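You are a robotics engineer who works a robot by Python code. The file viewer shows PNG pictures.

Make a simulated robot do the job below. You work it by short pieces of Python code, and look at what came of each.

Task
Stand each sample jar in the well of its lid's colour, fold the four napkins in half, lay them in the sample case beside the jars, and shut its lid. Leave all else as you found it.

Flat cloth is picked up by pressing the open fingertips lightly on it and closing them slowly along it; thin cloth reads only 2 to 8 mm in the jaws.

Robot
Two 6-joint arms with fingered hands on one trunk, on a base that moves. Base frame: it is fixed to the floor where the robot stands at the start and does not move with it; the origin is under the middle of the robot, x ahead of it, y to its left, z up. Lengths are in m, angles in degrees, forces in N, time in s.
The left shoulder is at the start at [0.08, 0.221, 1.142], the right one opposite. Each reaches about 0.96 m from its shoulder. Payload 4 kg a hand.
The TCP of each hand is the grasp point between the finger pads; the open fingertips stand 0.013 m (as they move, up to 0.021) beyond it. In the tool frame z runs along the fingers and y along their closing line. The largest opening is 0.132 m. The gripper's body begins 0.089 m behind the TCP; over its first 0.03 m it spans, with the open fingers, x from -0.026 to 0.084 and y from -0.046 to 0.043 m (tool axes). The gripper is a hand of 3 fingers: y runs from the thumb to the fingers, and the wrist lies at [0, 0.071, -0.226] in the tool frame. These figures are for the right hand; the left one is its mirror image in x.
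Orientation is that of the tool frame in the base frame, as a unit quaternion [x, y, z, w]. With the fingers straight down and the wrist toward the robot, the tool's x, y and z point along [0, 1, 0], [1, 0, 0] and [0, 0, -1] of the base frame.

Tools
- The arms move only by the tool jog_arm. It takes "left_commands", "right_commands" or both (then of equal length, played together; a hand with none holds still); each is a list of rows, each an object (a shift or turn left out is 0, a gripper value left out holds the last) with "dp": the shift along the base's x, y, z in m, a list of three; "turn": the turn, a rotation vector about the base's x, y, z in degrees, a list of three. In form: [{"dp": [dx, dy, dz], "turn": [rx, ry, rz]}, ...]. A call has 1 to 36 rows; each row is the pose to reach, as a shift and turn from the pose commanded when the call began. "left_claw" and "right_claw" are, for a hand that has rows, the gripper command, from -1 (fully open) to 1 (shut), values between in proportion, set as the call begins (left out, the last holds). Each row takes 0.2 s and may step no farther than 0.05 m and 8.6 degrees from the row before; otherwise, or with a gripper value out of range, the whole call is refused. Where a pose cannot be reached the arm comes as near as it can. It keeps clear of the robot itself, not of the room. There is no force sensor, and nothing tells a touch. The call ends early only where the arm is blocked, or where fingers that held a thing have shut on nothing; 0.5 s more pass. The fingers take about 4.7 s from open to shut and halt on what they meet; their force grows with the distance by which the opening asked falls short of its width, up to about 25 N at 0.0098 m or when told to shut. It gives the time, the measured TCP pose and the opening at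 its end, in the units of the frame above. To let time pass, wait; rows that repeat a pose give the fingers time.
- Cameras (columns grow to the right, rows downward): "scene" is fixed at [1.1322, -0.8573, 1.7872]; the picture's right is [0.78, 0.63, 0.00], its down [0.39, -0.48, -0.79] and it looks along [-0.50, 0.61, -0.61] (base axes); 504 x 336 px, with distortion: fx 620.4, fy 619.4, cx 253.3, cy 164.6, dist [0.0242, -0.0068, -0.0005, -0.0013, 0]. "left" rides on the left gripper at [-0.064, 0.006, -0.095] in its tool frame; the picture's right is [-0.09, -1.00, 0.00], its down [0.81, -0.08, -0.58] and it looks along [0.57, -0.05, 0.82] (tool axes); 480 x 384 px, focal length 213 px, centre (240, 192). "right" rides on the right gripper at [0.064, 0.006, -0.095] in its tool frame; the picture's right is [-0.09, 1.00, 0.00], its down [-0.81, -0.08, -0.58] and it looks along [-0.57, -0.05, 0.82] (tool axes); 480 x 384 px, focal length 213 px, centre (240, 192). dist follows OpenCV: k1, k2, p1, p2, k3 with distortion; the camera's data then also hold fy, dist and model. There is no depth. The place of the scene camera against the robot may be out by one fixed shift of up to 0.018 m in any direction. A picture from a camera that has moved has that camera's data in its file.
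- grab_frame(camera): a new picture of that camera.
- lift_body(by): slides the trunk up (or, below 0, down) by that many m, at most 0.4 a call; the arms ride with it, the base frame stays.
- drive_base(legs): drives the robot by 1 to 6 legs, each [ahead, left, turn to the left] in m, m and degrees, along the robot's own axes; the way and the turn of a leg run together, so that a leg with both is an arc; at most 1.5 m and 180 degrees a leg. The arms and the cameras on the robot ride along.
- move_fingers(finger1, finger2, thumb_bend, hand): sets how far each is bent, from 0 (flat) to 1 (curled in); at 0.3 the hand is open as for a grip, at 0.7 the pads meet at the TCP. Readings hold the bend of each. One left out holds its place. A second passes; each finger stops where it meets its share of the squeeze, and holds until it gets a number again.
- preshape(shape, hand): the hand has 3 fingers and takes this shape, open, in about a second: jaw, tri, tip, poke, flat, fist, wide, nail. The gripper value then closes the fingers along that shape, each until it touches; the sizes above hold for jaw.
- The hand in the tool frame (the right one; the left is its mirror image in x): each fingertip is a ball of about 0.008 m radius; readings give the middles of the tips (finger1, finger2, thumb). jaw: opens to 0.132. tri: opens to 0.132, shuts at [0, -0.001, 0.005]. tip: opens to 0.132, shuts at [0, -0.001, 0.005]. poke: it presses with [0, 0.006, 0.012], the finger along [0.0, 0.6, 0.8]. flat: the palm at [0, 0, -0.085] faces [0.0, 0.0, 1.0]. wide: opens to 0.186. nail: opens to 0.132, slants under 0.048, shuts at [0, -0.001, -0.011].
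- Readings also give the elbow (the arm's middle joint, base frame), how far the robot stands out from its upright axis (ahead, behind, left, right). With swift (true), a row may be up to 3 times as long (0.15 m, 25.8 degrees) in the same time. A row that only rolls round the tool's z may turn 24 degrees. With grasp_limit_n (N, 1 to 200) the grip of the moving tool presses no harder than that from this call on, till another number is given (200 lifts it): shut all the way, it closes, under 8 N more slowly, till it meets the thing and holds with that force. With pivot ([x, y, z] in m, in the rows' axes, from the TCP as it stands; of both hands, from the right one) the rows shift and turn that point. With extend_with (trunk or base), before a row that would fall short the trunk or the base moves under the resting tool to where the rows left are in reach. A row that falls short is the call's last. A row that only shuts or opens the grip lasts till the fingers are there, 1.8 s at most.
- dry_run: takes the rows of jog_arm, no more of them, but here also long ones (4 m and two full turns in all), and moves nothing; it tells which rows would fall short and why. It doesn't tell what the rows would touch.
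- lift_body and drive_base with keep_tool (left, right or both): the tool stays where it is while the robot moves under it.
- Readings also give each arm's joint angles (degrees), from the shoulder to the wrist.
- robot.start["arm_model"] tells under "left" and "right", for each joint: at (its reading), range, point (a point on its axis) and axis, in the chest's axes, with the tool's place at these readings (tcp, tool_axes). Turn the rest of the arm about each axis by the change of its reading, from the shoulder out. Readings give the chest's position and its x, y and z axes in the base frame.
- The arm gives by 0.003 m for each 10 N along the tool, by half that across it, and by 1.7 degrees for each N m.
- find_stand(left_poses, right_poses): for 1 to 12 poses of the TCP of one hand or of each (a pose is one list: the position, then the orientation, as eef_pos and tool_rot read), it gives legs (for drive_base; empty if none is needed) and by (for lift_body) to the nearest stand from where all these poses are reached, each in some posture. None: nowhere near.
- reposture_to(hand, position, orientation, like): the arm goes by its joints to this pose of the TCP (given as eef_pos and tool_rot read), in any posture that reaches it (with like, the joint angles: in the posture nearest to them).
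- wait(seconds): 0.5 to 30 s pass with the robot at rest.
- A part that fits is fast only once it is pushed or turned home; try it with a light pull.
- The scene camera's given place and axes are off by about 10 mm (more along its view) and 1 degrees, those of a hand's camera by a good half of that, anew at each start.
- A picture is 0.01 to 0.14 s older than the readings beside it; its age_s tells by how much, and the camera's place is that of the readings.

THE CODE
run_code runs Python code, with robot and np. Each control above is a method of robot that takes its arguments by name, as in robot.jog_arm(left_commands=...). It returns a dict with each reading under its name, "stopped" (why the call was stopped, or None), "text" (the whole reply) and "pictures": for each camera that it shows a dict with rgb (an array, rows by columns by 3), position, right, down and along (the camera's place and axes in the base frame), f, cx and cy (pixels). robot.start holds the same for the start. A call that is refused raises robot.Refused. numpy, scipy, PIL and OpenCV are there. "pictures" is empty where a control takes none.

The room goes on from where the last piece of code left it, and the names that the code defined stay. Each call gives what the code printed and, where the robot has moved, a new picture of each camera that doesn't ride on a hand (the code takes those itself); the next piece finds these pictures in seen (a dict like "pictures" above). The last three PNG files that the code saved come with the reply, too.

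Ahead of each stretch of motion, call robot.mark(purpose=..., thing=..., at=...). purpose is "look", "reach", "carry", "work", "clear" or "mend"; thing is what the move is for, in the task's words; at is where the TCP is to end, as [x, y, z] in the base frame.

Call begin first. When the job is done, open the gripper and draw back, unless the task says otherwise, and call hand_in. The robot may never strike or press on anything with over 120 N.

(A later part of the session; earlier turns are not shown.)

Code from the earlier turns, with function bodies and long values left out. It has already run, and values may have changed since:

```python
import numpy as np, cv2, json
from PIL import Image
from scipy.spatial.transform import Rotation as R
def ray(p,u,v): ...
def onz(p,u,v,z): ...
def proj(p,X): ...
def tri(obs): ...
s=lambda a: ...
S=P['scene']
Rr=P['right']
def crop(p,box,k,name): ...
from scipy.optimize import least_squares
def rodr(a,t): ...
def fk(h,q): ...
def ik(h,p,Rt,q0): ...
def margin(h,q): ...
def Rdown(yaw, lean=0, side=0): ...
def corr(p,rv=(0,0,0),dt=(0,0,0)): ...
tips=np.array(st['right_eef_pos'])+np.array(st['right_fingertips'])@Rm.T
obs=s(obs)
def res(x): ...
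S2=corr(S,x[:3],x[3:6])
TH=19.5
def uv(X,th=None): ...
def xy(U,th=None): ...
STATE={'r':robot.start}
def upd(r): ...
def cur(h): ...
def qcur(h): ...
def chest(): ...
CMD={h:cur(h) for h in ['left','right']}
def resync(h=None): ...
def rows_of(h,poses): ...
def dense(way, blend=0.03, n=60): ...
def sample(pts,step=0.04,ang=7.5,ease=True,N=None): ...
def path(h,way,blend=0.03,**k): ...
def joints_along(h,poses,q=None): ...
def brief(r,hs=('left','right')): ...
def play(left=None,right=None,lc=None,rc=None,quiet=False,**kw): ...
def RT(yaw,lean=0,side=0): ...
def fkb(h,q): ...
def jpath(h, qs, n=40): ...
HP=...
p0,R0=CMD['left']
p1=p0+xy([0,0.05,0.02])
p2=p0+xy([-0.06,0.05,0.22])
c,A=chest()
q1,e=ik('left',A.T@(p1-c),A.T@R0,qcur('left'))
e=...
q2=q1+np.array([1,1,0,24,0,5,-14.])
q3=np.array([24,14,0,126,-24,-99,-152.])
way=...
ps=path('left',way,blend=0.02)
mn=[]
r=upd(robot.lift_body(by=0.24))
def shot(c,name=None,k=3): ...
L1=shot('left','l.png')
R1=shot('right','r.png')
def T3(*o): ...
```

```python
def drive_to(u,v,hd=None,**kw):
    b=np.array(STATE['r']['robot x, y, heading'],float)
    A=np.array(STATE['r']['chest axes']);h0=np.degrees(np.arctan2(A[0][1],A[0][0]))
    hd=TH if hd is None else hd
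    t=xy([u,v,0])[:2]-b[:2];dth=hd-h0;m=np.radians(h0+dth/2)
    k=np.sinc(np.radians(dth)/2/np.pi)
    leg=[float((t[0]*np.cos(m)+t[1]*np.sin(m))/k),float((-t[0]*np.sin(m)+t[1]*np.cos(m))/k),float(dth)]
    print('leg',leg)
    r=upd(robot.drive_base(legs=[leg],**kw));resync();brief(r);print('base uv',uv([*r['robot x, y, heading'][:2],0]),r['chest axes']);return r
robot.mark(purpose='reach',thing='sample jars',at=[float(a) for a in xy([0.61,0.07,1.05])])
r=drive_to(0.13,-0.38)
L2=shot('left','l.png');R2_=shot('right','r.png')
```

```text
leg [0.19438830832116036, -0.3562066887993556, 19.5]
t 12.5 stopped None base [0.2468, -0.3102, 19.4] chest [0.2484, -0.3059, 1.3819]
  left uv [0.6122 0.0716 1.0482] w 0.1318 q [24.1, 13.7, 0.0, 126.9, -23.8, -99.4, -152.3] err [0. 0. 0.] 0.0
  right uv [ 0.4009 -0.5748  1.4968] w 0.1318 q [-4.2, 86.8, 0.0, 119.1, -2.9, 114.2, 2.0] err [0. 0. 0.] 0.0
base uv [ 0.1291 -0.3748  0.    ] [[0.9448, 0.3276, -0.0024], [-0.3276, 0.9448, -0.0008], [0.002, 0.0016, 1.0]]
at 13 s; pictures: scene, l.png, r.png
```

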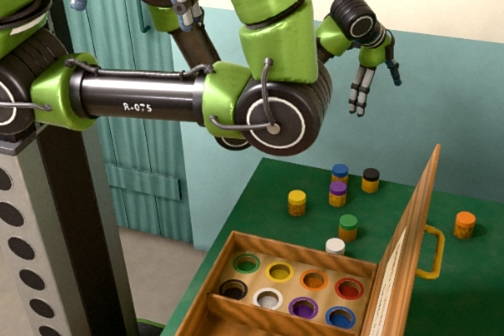

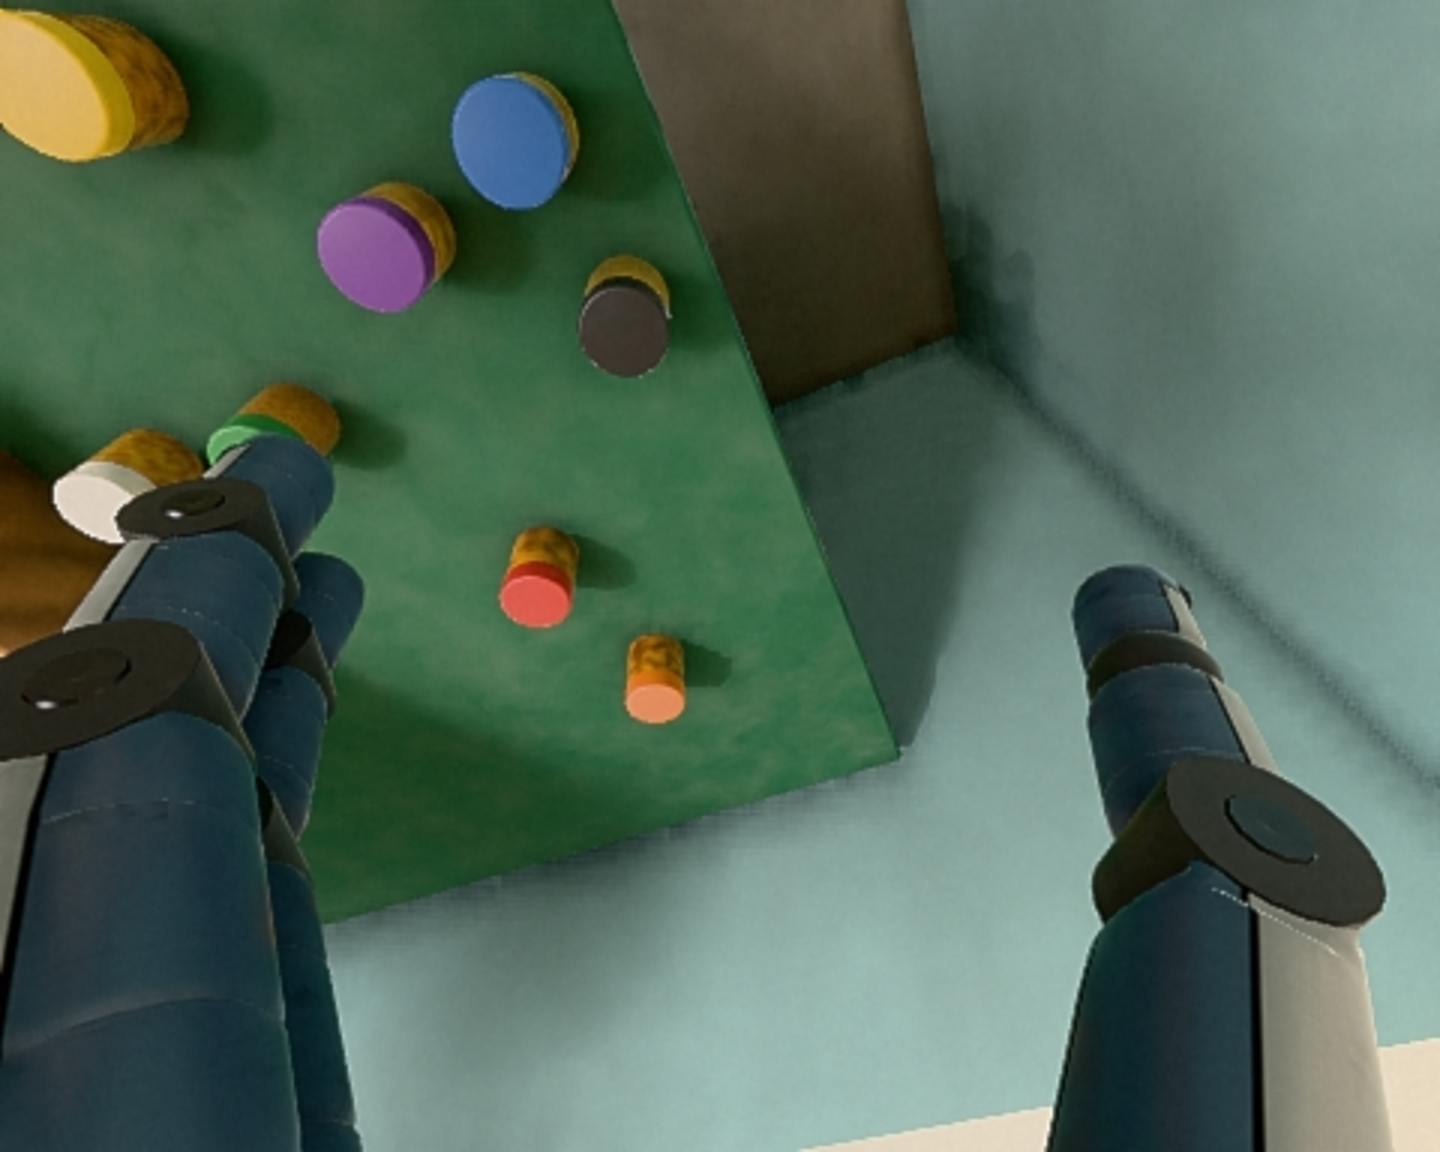

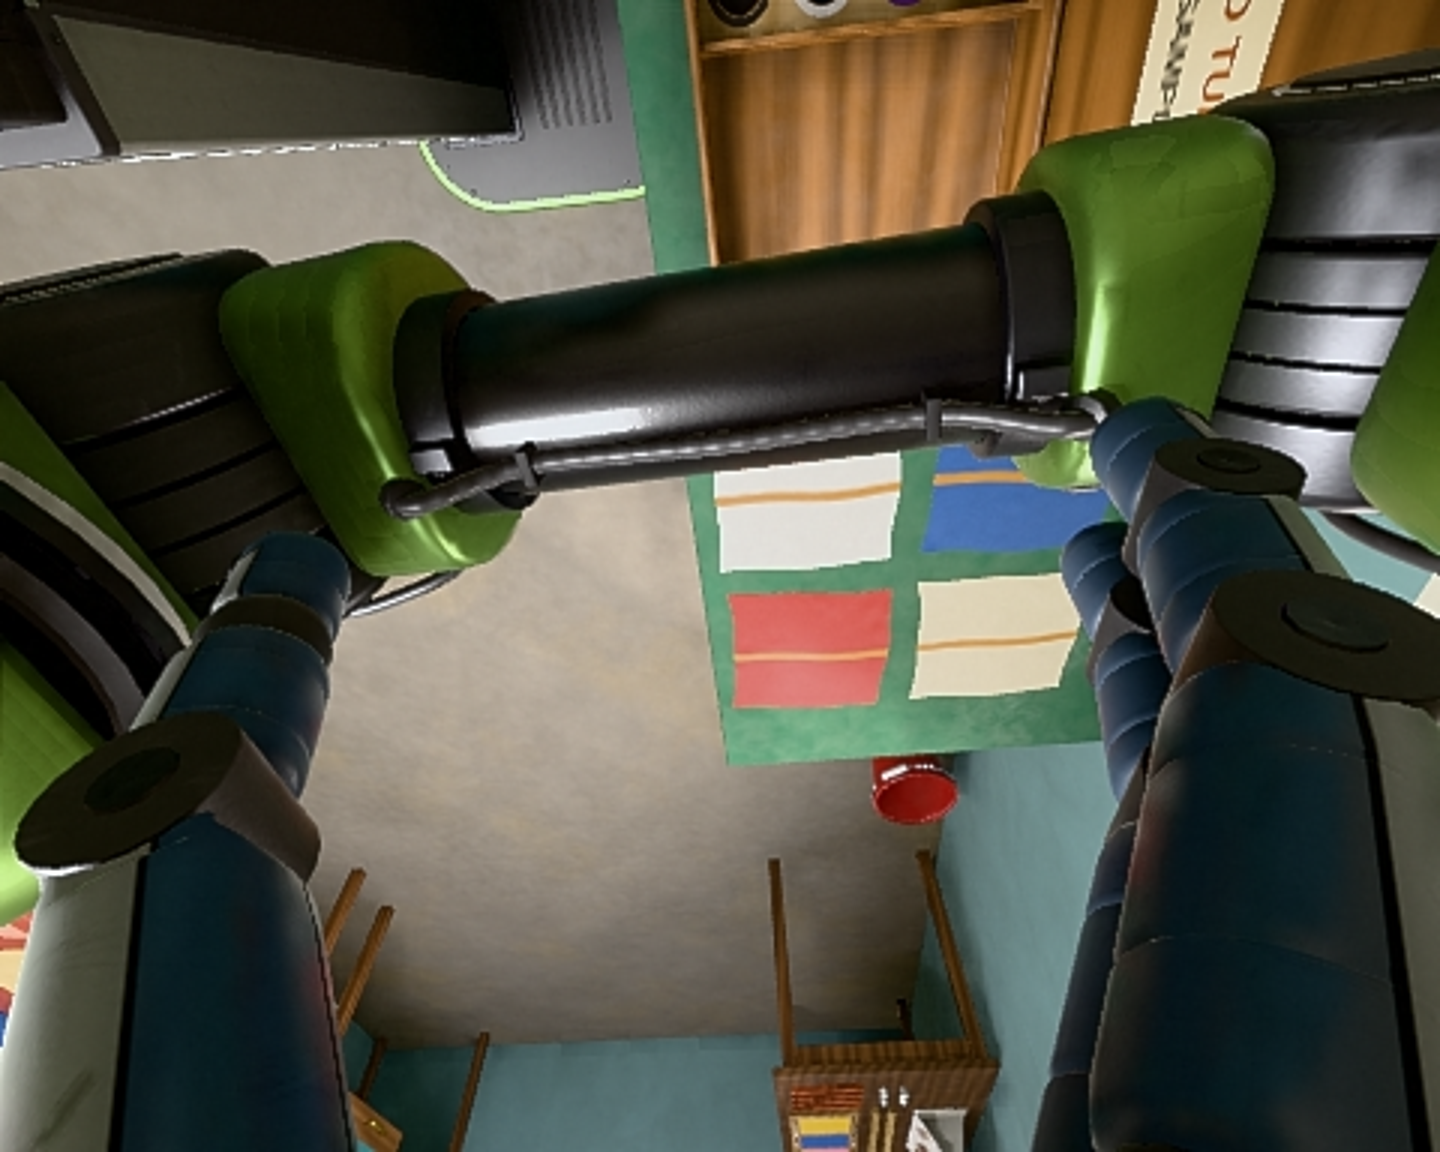

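```python
from scipy.ndimage import map_coordinates, gaussian_filter
S3=shot('scene'); 
# camera corrections: [rotvec in camera axes (3), shift in camera axes (3)]
CAL={'scene':np.zeros(6),'left':np.zeros(6),'right':np.zeros(6)}
def camM(p): 
    M=np.stack([p['right'],p['down'],p['along']],1);U,_,Vt=np.linalg.svd(M);return U@Vt
def cal(p,c,x=None):
    x=CAL[c] if x is None else x
    M=camM(p);M2=M@R.from_rotvec(x[:3]).as_matrix();q=dict(p)
    q['right'],q['down'],q['along']=M2.T;q['position']=np.array(p['position'])+M@x[3:];return q
M=camM(S);CAL['scene']=np.r_[R.from_matrix(M.T@camM(S2)).as_rotvec(),M.T@(S2['position']-S['position'])]
def circ(C,r,n=48):
    a=np.arange(n)*2*np.pi/n;return np.array(C)+r*np.stack([np.cos(a),np.sin(a),0*a],1)
def samp(img,pts):
    return np.stack([map_coordinates(img[...,k],[pts[...,1],pts[...,0]],order=1,mode='nearest') for k in range(3)],-1)
def edges(p,C,r,rng=3.0,n=48,inside=None,tol=45,ming=6):
    img=p['rgb'].astype(float);H,W=img.shape[:2]
    a=proj(p,circ(C,r,n));t=np.roll(a,-1,0)-np.roll(a,1,0);nr=np.stack([t[:,1],-t[:,0]],1);nr/=np.linalg.norm(nr,axis=1)[:,None]
    c=proj(p,C)[0]
    if ((a-c)*nr).sum()<0:nr=-nr
    ss=np.arange(-rng,rng+.01,0.1);out=[];cols=[]
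    for i in range(n):
        if not(2<a[i,0]<W-3 and 2<a[i,1]<H-3):continue
        g=np.linalg.norm(samp(img,a[i]+(ss[:,None]+0.6)*nr[i])-samp(img,a[i]+(ss[:,None]-0.6)*nr[i]),axis=1)
        k=g.argmax()
        if g[k]<ming or k in(0,len(ss)-1):continue
        lo,hi=max(0,k-8),min(len(ss),k+9);w=np.clip(g[lo:hi]-0.6*g[k],0,None)
        e=a[i]+nr[i]*(w@ss[lo:hi]/w.sum())
        out.append(e);cols.append(samp(img,(e-1.8*nr[i])[None])[0])
    out=np.array(out).reshape(-1,2);cols=np.array(cols).reshape(-1,3)
    if len(out):
        ref=np.median(cols,0) if inside is None else inside
        out=out[np.linalg.norm(cols-ref,axis=1)<tol]
    return out
def onzs(p,E,z):
    f=p['f'];fy=p.get('fy',f)
    if p.get('dist') is not None:
        K=np.array([[f,0,p['cx']],[0,fy,p['cy']],[0,0,1]]);q=cv2.undistortPoints(E[:,None].astype(float),K,np.array(p['dist'],float))[:,0]
    else: q=(E-[p['cx'],p['cy']])/f
    d=q[:,:1]*p['right']+q[:,1:]*p['down']+p['along'];o=np.array(p['position'])
    return o+d*((z-o[2])/d[:,2:3])
def fitc(p,C,r,free_r=True,iters=(5,3,2),**k):
    C=np.array(C,float)
    for rg in iters:
        E=edges(p,C,r,rg,**k)
        if len(E)<8:return C,r,E
        X=onzs(p,E,C[2])
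        f=lambda x:np.linalg.norm(X[:,:2]-x[:2],axis=1)-(x[2] if free_r else r)
        x=least_squares(f,np.r_[C[:2],r],loss='cauchy',f_scale=0.0008).x
        C[:2]=x[:2]; r=x[2] if free_r else r
    return C,r,E
def overlay(p,items,name,box=None,k=4):
    img=p['rgb'];box=box or (0,0,img.shape[1],img.shape[0])
    im=cv2.resize(np.ascontiguousarray(img[box[1]:box[3],box[0]:box[2]]),None,fx=k,fy=k,interpolation=cv2.INTER_CUBIC)
    for E,col in items:
        for e in np.atleast_2d(E): cv2.circle(im,(int(round((e[0]-box[0]+.5)*k-.5)),int(round((e[1]-box[1]+.5)*k-.5))),2,col,-1)
    Image.fromarray(im).save(name)
ZJ=0.856;ZW=0.839
lid_px={'S':dict(blue=(1020,505),black=(1113,519),purple=(1015,559),yellow=(891,586),green=(1046,660),white=(1006,731),orange=(1397,651)),
 'L1':dict(black=(421,589),red=(471,763),orange=(609,808),yellow=(14,584)),
 'L2':dict(blue=(511,141),purple=(370,256),black=(624,332),red=(536,600),orange=(655,704),yellow=(30,85),white=(105,507))}
well_px={'S':dict(green=(738,790),yellow=(840,813),orange=(942,841),red=(1048,866),black=(700,870),white=(803,897),purple=(911,927),blue=(1022,955)),
 'R1':dict(green=(975,140),yellow=(1055,95),orange=(1137,58),red=(1224,15)),'Rr':dict(yellow=(1217,78))}
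PIC={'S':('scene',S3),'L1':('left',L1),'L2':('left',L2),'R1':('right',R1),'Rr':('right',Rr)}
OBS=[];ov={k:[] for k in PIC}
for kind,dd,z,r0 in [('lid',lid_px,ZJ,0.022),('ring',well_px,ZW,0.031)]:
    for k,d in dd.items():
        c,p=PIC[k];pc=cal(p,c)
        for n,(a,b) in d.items():
            C,rr,E=fitc(pc,onz(pc,s(a),s(b),z),r0,iters=(3,2,1.5) if kind=='lid' else (2,1.5,1.5))
            print(kind,k,n,uv(C),round(rr,4),len(E));OBS.append((k,kind,n,E));ov[k].append((E,(255,0,255)))
overlay(S3,ov['S'],'a.png',(200,140,504,336),5);overlay(L2,ov['L2'],'b.png',(0,0,260,260),5)
```

```text
lid S blue [0.5546 0.032  0.856 ] 0.0196 47
lid S black [0.6306 0.0398 0.856 ] 0.0198 45
lid S purple [ 0.5655 -0.0373  0.856 ] 0.02 47
lid S yellow [ 0.4827 -0.1026  0.856 ] 0.02 46
lid S green [ 0.6156 -0.1479  0.856 ] 0.0198 48
lid S white [ 0.6064 -0.2324  0.856 ] 0.02 47
lid S orange [ 0.8614 -0.0526  0.856 ] 0.0204 47
lid L1 black [0.6269 0.0374 0.856 ] 0.0191 48
lid L1 red [ 0.7438 -0.0829  0.856 ] 0.0202 46
lid L1 orange [ 0.8601 -0.0631  0.856 ] 0.0205 48
lid L1 yellow [ 0.4791 -0.1001  0.856 ] 0.0202 24
lid L2 blue [0.5518 0.0323 0.856 ] 0.0199 38
lid L2 purple [ 0.563  -0.0379  0.856 ] 0.0192 45
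lid L2 black [0.6271 0.0384 0.856 ] 0.0191 44
lid L2 red [ 0.7436 -0.0797  0.856 ] 0.0199 48
lid L2 orange [ 0.8591 -0.0588  0.856 ] 0.0204 47
lid L2 yellow [ 0.4807 -0.0998  0.856 ] 0.0191 27
lid L2 white [ 0.6028 -0.2287  0.856 ] 0.0201 31
ring S green [ 0.44   -0.3321  0.839 ] 0.0292 33
ring S yellow [ 0.5133 -0.3314  0.839 ] 0.0294 39
ring S orange [ 0.5865 -0.3302  0.839 ] 0.0293 41
ring S red [ 0.6597 -0.3291  0.839 ] 0.0292 48
ring S black [ 0.4407 -0.4094  0.839 ] 0.0288 39
ring S white [ 0.5137 -0.4086  0.839 ] 0.0296 39
ring S purple [ 0.5867 -0.4076  0.839 ] 0.029 40
ring S blue [ 0.66   -0.4069  0.839 ] 0.029 40
ring R1 green [ 0.4382 -0.3378  0.839 ] 0.0292 28
ring R1 yellow [ 0.5116 -0.3376  0.839 ] 0.0293 40
ring R1 orange [ 0.585  -0.3379  0.839 ] 0.0292 44
ring R1 red [ 0.6581 -0.3374  0.839 ] 0.0292 26
ring Rr yellow [ 0.5123 -0.3341  0.839 ] 0.0348 16
at 13 s; pictures: a.png, b.png
```

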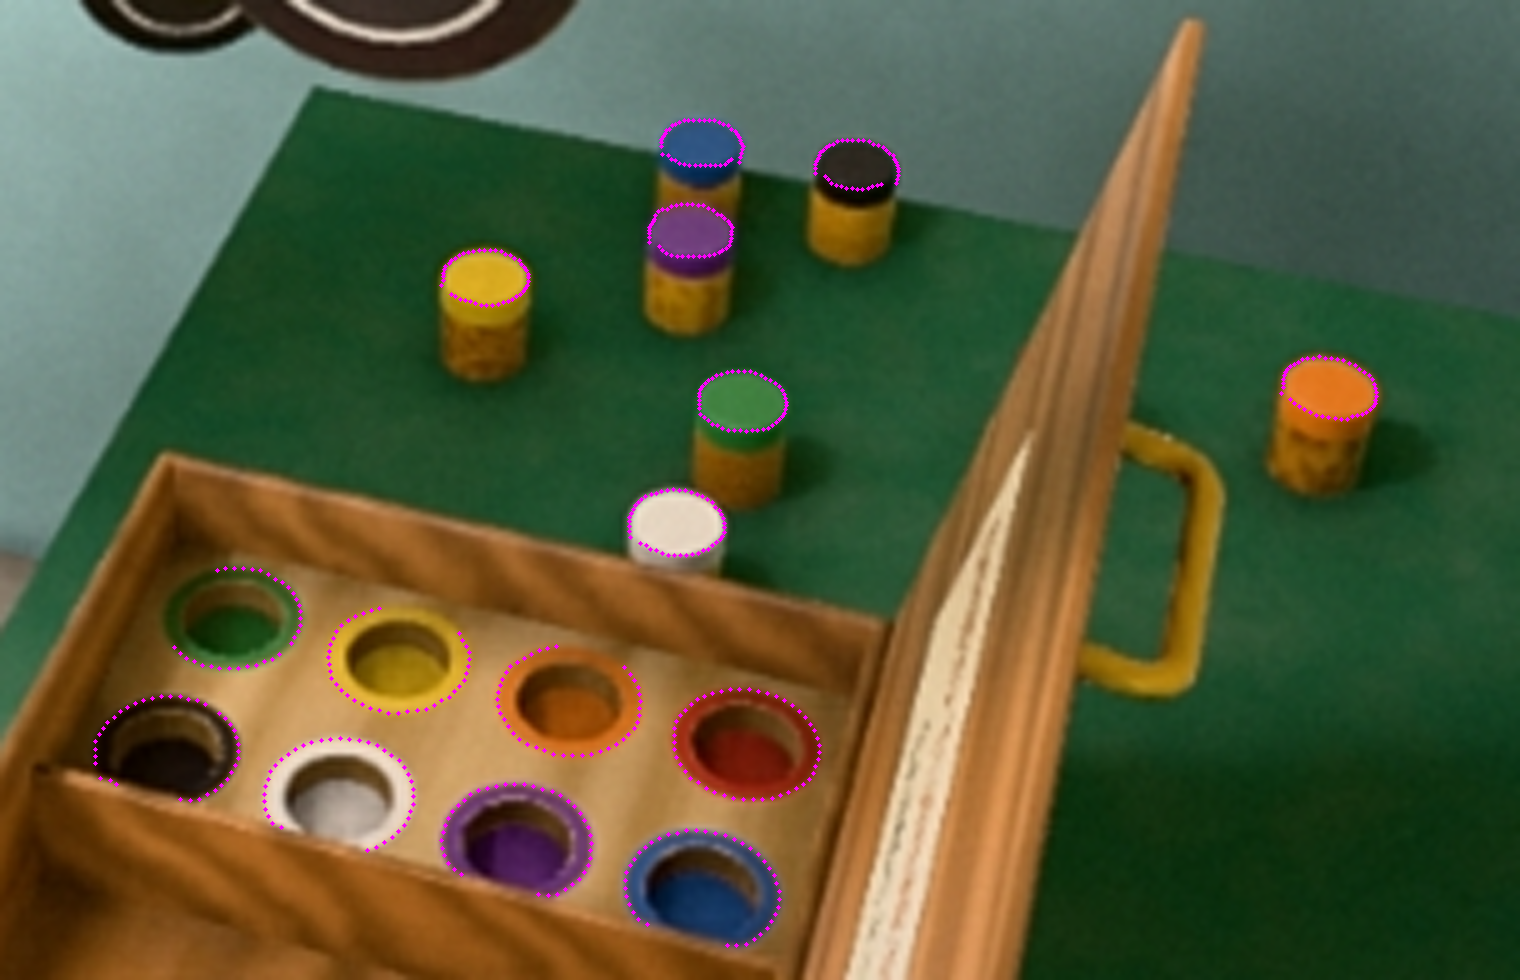

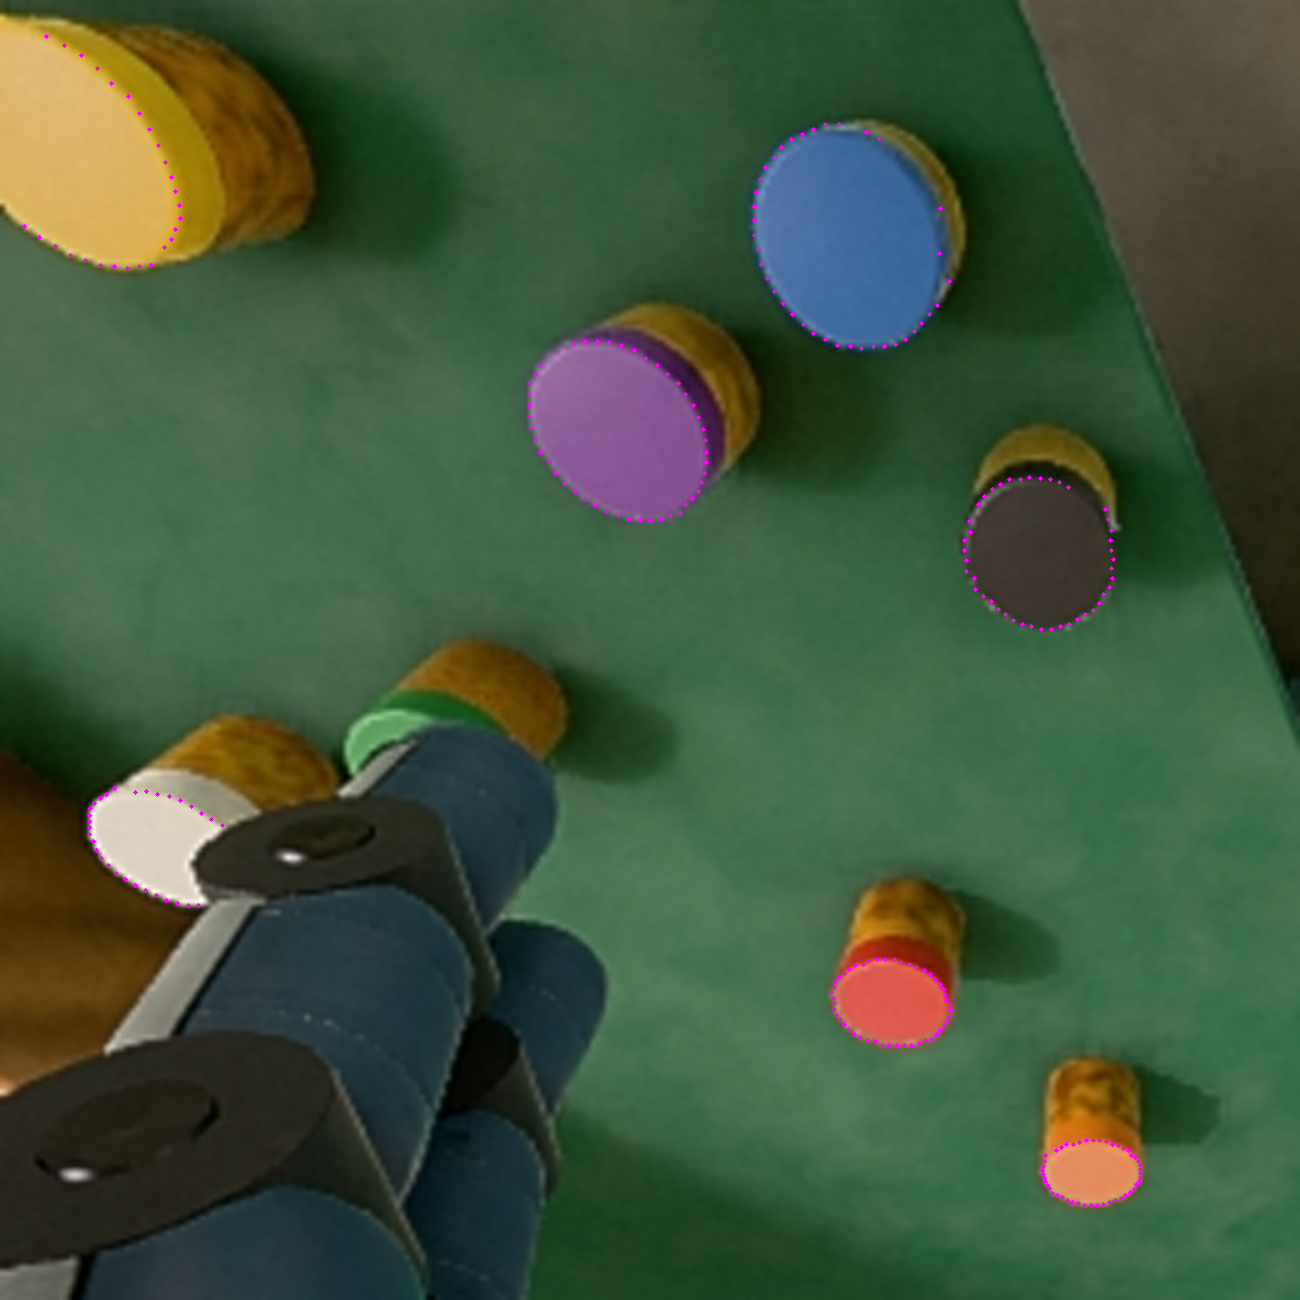

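```python
OBS=[o for o in OBS if o[0]!='Rr']
COL=['green','yellow','orange','red','black','white','purple','blue']
JAR={n:None for n in COL}
for k,kind,n,E in OBS:
    if kind=='lid': JAR[n]=np.r_[onzs(cal(PIC[k][1],PIC[k][0]),E,ZJ).mean(0),0.02]
GRID=np.array([0.44,-0.335,0.839,0.0733,0.0775,0.0,0.0292]) # u,v,z,du,dv,rot,r
def well(n,G=None):
    G=GRID if G is None else G;i=COL.index(n);a=np.radians(G[5]);du,dv=(i%4)*G[3],-(i//4)*G[4]
    return xy([G[0]+du*np.cos(a)-dv*np.sin(a),G[1]+du*np.sin(a)+dv*np.cos(a),G[2]])
PTS=[] # (pic key, known 3D, px, sigma)
PIC['S0']=('scene',S)
for X,o in zip(tips,obs): PTS.append(('S0',X,o,1.5))
def ba(verbose=True):
    keys=[k for k in PIC if PIC[k][0]!='scene']
    x0=np.r_[CAL['scene'],CAL['left'],CAL['right'],GRID,np.concatenate([JAR[n] for n in COL]),np.zeros(6*len(keys))]
    def unpack(x):
        return dict(scene=x[:6],left=x[6:12],right=x[12:18]),x[18:25],{n:x[25+4*i:29+4*i] for i,n in enumerate(COL)},{k:x[57+6*i:63+6*i] for i,k in enumerate(keys)}
    def res(x,parts=False):
        C,G,Jr,D=unpack(x);pc={k:cal(p,c,C[c]+(D[k] if k in D else 0)) for k,(c,p) in PIC.items()};r=[];pp=[]
        for k,kind,n,E in OBS:
            c,rad=(Jr[n][:3],Jr[n][3]) if kind=='lid' else (well(n,G),G[6])
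            X=onzs(pc[k],E,c[2]);d=np.linalg.norm(X-c,axis=1)-rad
            sc=pc[k]['f']/np.linalg.norm(c-pc[k]['position'])
            r.append(d*sc/0.5*np.sqrt(8/max(len(E),8)));pp.append((k,kind,n,round(1000*np.sqrt(np.mean(d**2)),2)))
        for k,X,o,sg in PTS: r.append((proj(pc[k],X)[0]-o)/sg)
        zs=np.array([Jr[n][2] for n in COL]);rs=np.array([Jr[n][3] for n in COL])
        r+=[C['scene'][:3]/0.012,C['scene'][3:]/0.012,C['left'][:3]/0.007,C['left'][3:]/0.004,C['right'][:3]/0.007,C['right'][3:]/0.004,(zs-zs.mean())/0.003,(rs-rs.mean())/0.001]
        for k in keys:r+=[D[k][:3]/0.002,D[k][3:]/0.0006]
        return pp if parts else np.concatenate(r)
    sol=least_squares(res,x0,loss='soft_l1',x_scale=0.003,max_nfev=25)
    C,G,Jr,D=unpack(sol.x);CAL.update(C);GRID[:]=G;JAR.update(Jr)
    if verbose:
        for c in C:print(c,np.degrees(C[c][:3]),C[c][3:])
        print('grid',G)
        for n in COL:print(n,uv(Jr[n][:3]),round(Jr[n][3],4))
        print([p for p in res(sol.x,True) if p[3]>0.6])
ba()
Sc=cal(S3,'scene')
C,rr,E=fitc(Sc,well('white'),0.0215,iters=(1.5,1.5),tol=200);print('inner',rr,uv(C),uv(well('white')))
C,rr,E=fitc(Sc,well('yellow'),0.0215,iters=(1.5,1.5),tol=200);print('inner',rr,uv(C),uv(well('yellow')))
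crop(S3,(190,215,400,336),7,'a.png')
crop(R1,(290,0,480,100),8,'b.png')
crop(R2_,(200,0,480,100),5,'c.png')
```

```text
scene [ 0.5562 -0.8226  0.7305] [-0.0036 -0.0066  0.0032]
left [ 0.4881 -0.2924 -0.3785] [-0.0003 -0.0006  0.0006]
right [-0.0114  0.0056 -0.133 ] [ 0.0003 -0.0006  0.0007]
grid [ 0.4366 -0.3366  0.8425  0.0727  0.0764  0.2757  0.0289]
green [ 0.6099 -0.1499  0.8537] 0.0198
yellow [ 0.477  -0.1037  0.8537] 0.0197
orange [ 0.8543 -0.0587  0.8543] 0.0202
red [ 0.7405 -0.0808  0.8542] 0.0199
black [0.6244 0.0367 0.8533] 0.0193
white [ 0.6006 -0.2334  0.8534] 0.0201
purple [ 0.5602 -0.0402  0.854 ] 0.0195
blue [0.5488 0.03   0.853 ] 0.02
[('S', 'lid', 'blue', np.float64(0.94)), ('S', 'lid', 'black', np.float64(1.01)), ('S', 'lid', 'purple', np.float64(0.78)), ('L1', 'lid', 'black', np.float64(0.69)), ('L1', 'lid', 'red', np.float64(0.62)), ('L1', 'lid', 'orange', np.float64(0.89)), ('S', 'ring', 'black', np.float64(0.87)), ('R1', 'ring', 'yellow', np.float64(1.18))]
inner 0.02151829885869106 [ 0.51   -0.4136  0.8425] [ 0.5096 -0.4127  0.8425]
inner 0.021556255534011075 [ 0.5095 -0.3365  0.8425] [ 0.5093 -0.3363  0.8425]
at 13 s; pictures: a.png, b.png, c.png
```

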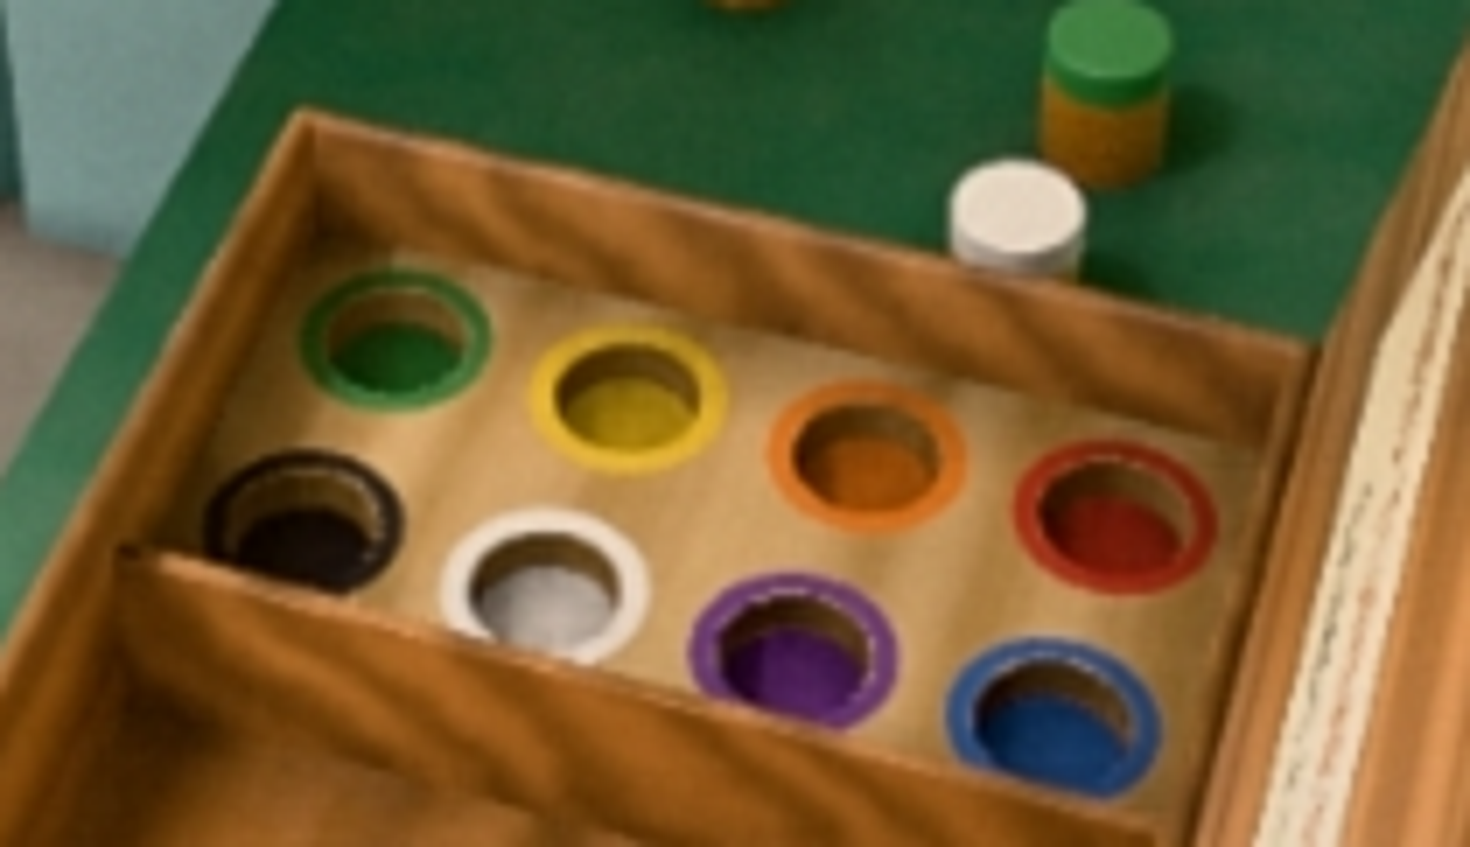

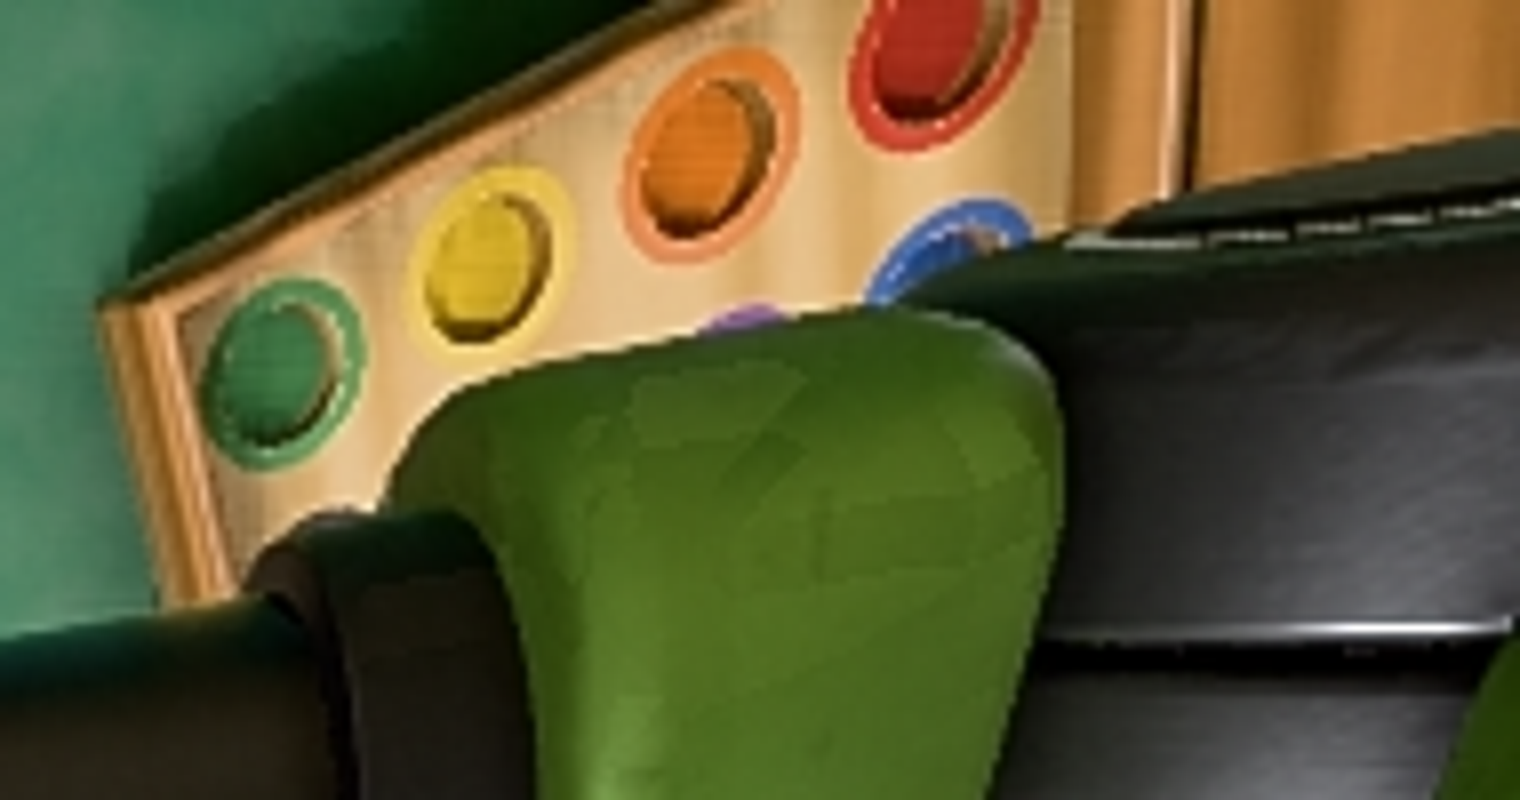

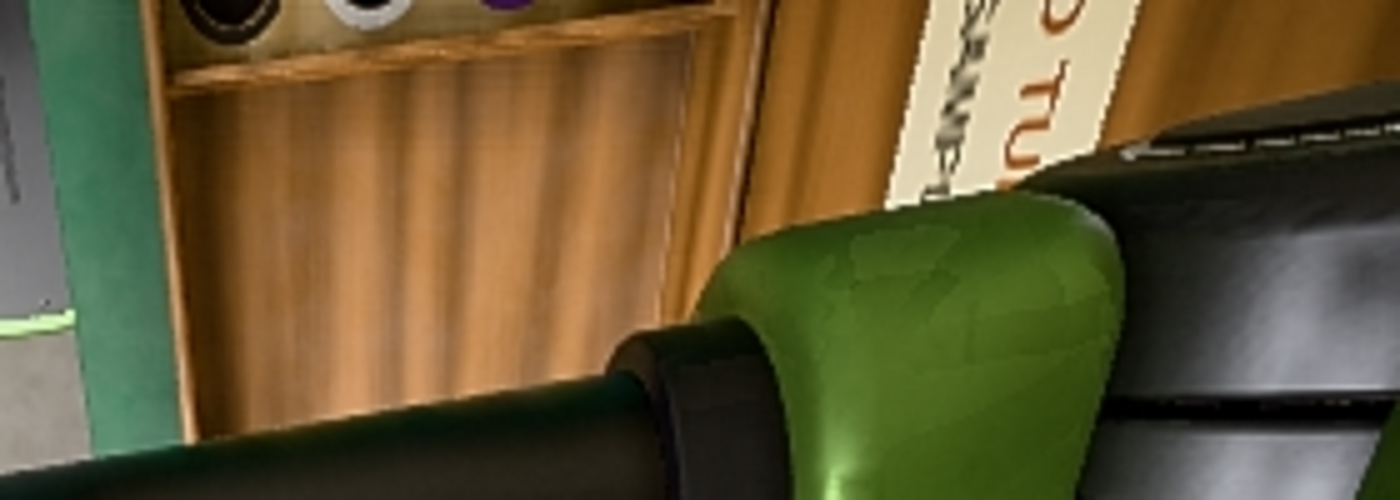

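```python
def cp(o,k,a,b): return (o[0]+(a+.5)/k-.5,o[1]+(b+.5)/k-.5)
R1c=cal(R1,'right');R2c=cal(R2_,'right');L2c=cal(L2,'left');L1c=cal(L1,'left');Rrc=cal(Rr,'right')
def TT(*o):
    X,e=tri([(p,*a) for p,a in o]);return uv(X),np.round(e,4)
sa=lambda a,b:cp((190,215),7,a,b);rb=lambda a,b:cp((290,0),8,a,b);rc=lambda a,b:cp((200,0),5,a,b)
print('FL top',TT((Sc,sa(300,107)),(R1c,rb(135,303))))
print('div front',TT((Sc,sa(120,548)),(R2c,rc(168,92))))
print('div back',TT((Sc,sa(1150,833)),(R2c,rc(738,10))))
for z in [0.875,0.885,0.895]:
    print(z,'BL',uv(onz(Sc,*sa(1312,345),z)),'FL',uv(onz(Sc,*sa(300,107),z)),'back R1',uv(onz(R1c,*rb(1185,100),z)),'back R2',uv(onz(R2c,*rc(757,100),z)),'front R2',uv(onz(R2c,*rc(148,0),z)),uv(onz(R2c,*rc(185,440),z)),'FR',uv(onz(R1c,s(1022),s(515),z)))
print('tray',uv(onz(Sc,*sa(315,237),0.8425)),uv(onz(Sc,*sa(1262,462),0.8425)),uv(onz(R1c,*rb(1072,100),0.8425)),uv(onz(R1c,*rb(180,322),0.8425)))
for z in [0.80,0.81,0.82]: print('floor',z,uv(onz(R2c,*rc(697,35),z)),uv(onz(R2c,*rc(660,320),z)),uv(onz(Sc,*sa(110,668),z)))
# well depth: far lower rim of yellow well
for z in [0.83,0.825,0.82,0.815]: print('well bottom',z,(proj(Sc,circ([*well('yellow')[:2],z],0.0215))[:,1].min()-215+.5)*7)
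# lid top-left corner on the plane of the left wall
def onv(p,a,b,v):
    o,d=ray(p,a,b);o=uv(o);d=uv(d);return o+d*(v-o[1])/d[1]
print('lid top',onv(Sc,*cp((200,140),5,1185,20),-0.295),onv(Sc,*cp((200,140),5,1203,25),-0.295))
# jar foot
for z in [0.80,0.795,0.79]: print('foot',z,(proj(Sc,circ([*JAR['yellow'][:2],z],0.0195))[:,1].max()-140+.5)*5)
print('table',TT((L1c,(s(886),s(786))),(L2c,(s(900),s(757)))),TT((R1c,(s(1033),s(802))),(R2c,(s(727),s(765)))))
```

```text
FL top (array([ 0.387 , -0.2889,  0.8792]), array([0.002, 0.002]))
div front (array([ 0.3974, -0.4577,  0.8658]), array([0.0034, 0.0034]))
div back (array([ 0.6896, -0.4545,  0.861 ]), array([0.0001, 0.0001]))
0.875 BL [ 0.6979 -0.2831  0.875 ] FL [ 0.3868 -0.2834  0.875 ] back R1 [ 0.7063 -0.379   0.875 ] back R2 [ 0.7007 -0.4928  0.875 ] front R2 [ 0.3887 -0.4234  0.875 ] [ 0.386  -0.6249  0.875 ] FR [ 0.3988 -0.7536  0.875 ]
0.885 BL [ 0.6987 -0.293   0.885 ] FL [ 0.391  -0.2932  0.885 ] back R1 [ 0.6995 -0.3768  0.885 ] back R2 [ 0.6966 -0.4931  0.885 ] front R2 [ 0.3889 -0.4247  0.885 ] [ 0.3863 -0.6233  0.885 ] FR [ 0.3962 -0.7462  0.885 ]
0.895 BL [ 0.6996 -0.3028  0.895 ] FL [ 0.3953 -0.303   0.895 ] back R1 [ 0.6926 -0.3746  0.895 ] back R2 [ 0.6925 -0.4933  0.895 ] front R2 [ 0.3892 -0.4259  0.895 ] [ 0.3866 -0.6217  0.895 ] FR [ 0.3937 -0.7388  0.895 ]
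tray [ 0.3984 -0.3042  0.8425] [ 0.6902 -0.3016  0.8425] [ 0.694  -0.3702  0.8425] [ 0.4071 -0.3053  0.8425]
floor 0.8 [ 0.6921 -0.4584  0.8   ] [ 0.6921 -0.5967  0.8   ] [ 0.3886 -0.4468  0.8   ]
floor 0.81 [ 0.6885 -0.4591  0.81  ] [ 0.6885 -0.5957  0.81  ] [ 0.3926 -0.4543  0.81  ]
floor 0.82 [ 0.6849 -0.4598  0.82  ] [ 0.6849 -0.5946  0.82  ] [ 0.3965 -0.4617  0.82  ]
well bottom 0.83 372.66898789180016
well bottom 0.825 384.24652814479185
well bottom 0.82 395.77123932425377
well bottom 0.815 407.24349287464247
lid top [ 0.7662 -0.295   1.1935] [ 0.7721 -0.295   1.1928]
foot 0.8 390.56140752811046
foot 0.795 398.3924907384038
foot 0.79 406.1917138426213
table (array([1.0812, 0.0814, 0.804 ]), array([0.0004, 0.0004])) (array([ 0.3245, -1.5122,  0.7905]), array([0.0034, 0.0034]))
at 13 s; pictures: none, as the robot has not moved
```

```python
ZT=0.804
def claw(w): return float(np.clip(1-2*w/0.132,-1,1))
def mark(purpose,thing,at): robot.mark(purpose=purpose,thing=thing,at=[round(float(a),4) for a in at])
def check(h,ps,show=False):
    js=joints_along(h,ps);e=max(x[1] for x in js);m=min(margin(h,x[0]) for x in js)
    el=np.array([uv(fkb(h,x[0])[2][3]) for x in js])
    print(h,'rows',len(ps),'ik err %.4f margin %.0f'%(e,m),'last q',np.round(js[-1][0]),'elbow zmin %.3f'%el[:,2].min())
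    return e,m
for n in COL:
    for yaw in [-120,-135,-150,-165]:
        o=[]
        for z in [0.865,0.95]:
            c,A=chest();q,e=ik('left',A.T@(np.r_[well(n)[:2],z]-c),A.T@RT(yaw),[-30,0,0,110,-30,-90,-130]);o.append((round(margin('left',q)),round(e,3)))
        print(n,yaw,o,end=' | ')
    print()
n='purple';Rg=RT(-135)
hover=JAR[n][:3]+[0,0,0.035]
ps=path('left',[(hover+[0,0,0.04],Rg),(hover,Rg)],step=0.03)
check('left',ps)
mark('reach','purple jar',JAR[n][:3]-[0,0,0.006])
r=play(left=ps,lc=claw(0.062))
L3=shot('left','l.png')
```

```text
green -120 [(0, np.float64(0.015)), (0, np.float64(0.048))] | green -135 [(4, np.float64(0.0)), (0, np.float64(0.02))] | green -150 [(14, np.float64(0.0)), (2, np.float64(0.0))] | green -165 [(20, np.float64(0.0)), (9, np.float64(0.0))] | 
yellow -120 [(1, np.float64(0.0)), (0, np.float64(0.031))] | yellow -135 [(10, np.float64(0.0)), (0, np.float64(0.002))] | yellow -150 [(20, np.float64(0.0)), (8, np.float64(0.0))] | yellow -165 [(27, np.float64(0.0)), (16, np.float64(0.0))] | 
orange -120 [(7, np.float64(0.0)), (0, np.float64(0.012))] | orange -135 [(15, np.float64(0.0)), (5, np.float64(0.0))] | orange -150 [(24, np.float64(0.0)), (13, np.float64(0.0))] | orange -165 [(32, np.float64(0.0)), (20, np.float64(0.0))] | 
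red -120 [(12, np.float64(0.0)), (2, np.float64(0.0))] | red -135 [(21, np.float64(0.0)), (10, np.float64(0.0))] | red -150 [(29, np.float64(0.0)), (18, np.float64(0.0))] | red -165 [(33, np.float64(0.0)), (24, np.float64(0.0))] | 
black -120 [(0, np.float64(0.03)), (0, np.float64(0.064))] | black -135 [(0, np.float64(0.001)), (0, np.float64(0.036))] | black -150 [(9, np.float64(0.0)), (0, np.float64(0.007))] | black -165 [(18, np.float64(0.0)), (6, np.float64(0.0))] | 
white -120 [(0, np.float64(0.01)), (0, np.float64(0.045))] | white -135 [(6, np.float64(0.0)), (0, np.float64(0.014))] | white -150 [(15, np.float64(0.0)), (4, np.float64(0.0))] | white -165 [(24, np.float64(0.0)), (12, np.float64(0.0))] | 
purple -120 [(3, np.float64(0.0)), (0, np.float64(0.023))] | purple -135 [(12, np.float64(0.0)), (2, np.float64(0.0))] | purple -150 [(21, np.float64(0.0)), (10, np.float64(0.0))] | purple -165 [(29, np.float64(0.0)), (17, np.float64(0.0))] | 
blue -120 [(10, np.float64(0.0)), (0, np.float64(0.0))] | blue -135 [(18, np.float64(0.0)), (8, np.float64(0.0))] | blue -150 [(27, np.float64(0.0)), (16, np.float64(0.0))] | blue -165 [(34, np.float64(0.0)), (23, np.float64(0.0))] | 
left rows 9 ik err 0.0000 margin 17 last q [  12.   -9.    0.  124.  -21.  -80. -150.] elbow zmin 1.005
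t 15.0 stopped None base [0.2468, -0.3101, 19.4] chest [0.2483, -0.3068, 1.3819]
  left uv [ 0.5598 -0.0405  0.8889] w 0.0614 q [11.9, -9.3, 0.0, 124.2, -21.2, -80.3, -149.5] err [-0.0002 -0.0004 -0.0001] 0.2
at 15 s; pictures: scene, l.png
```

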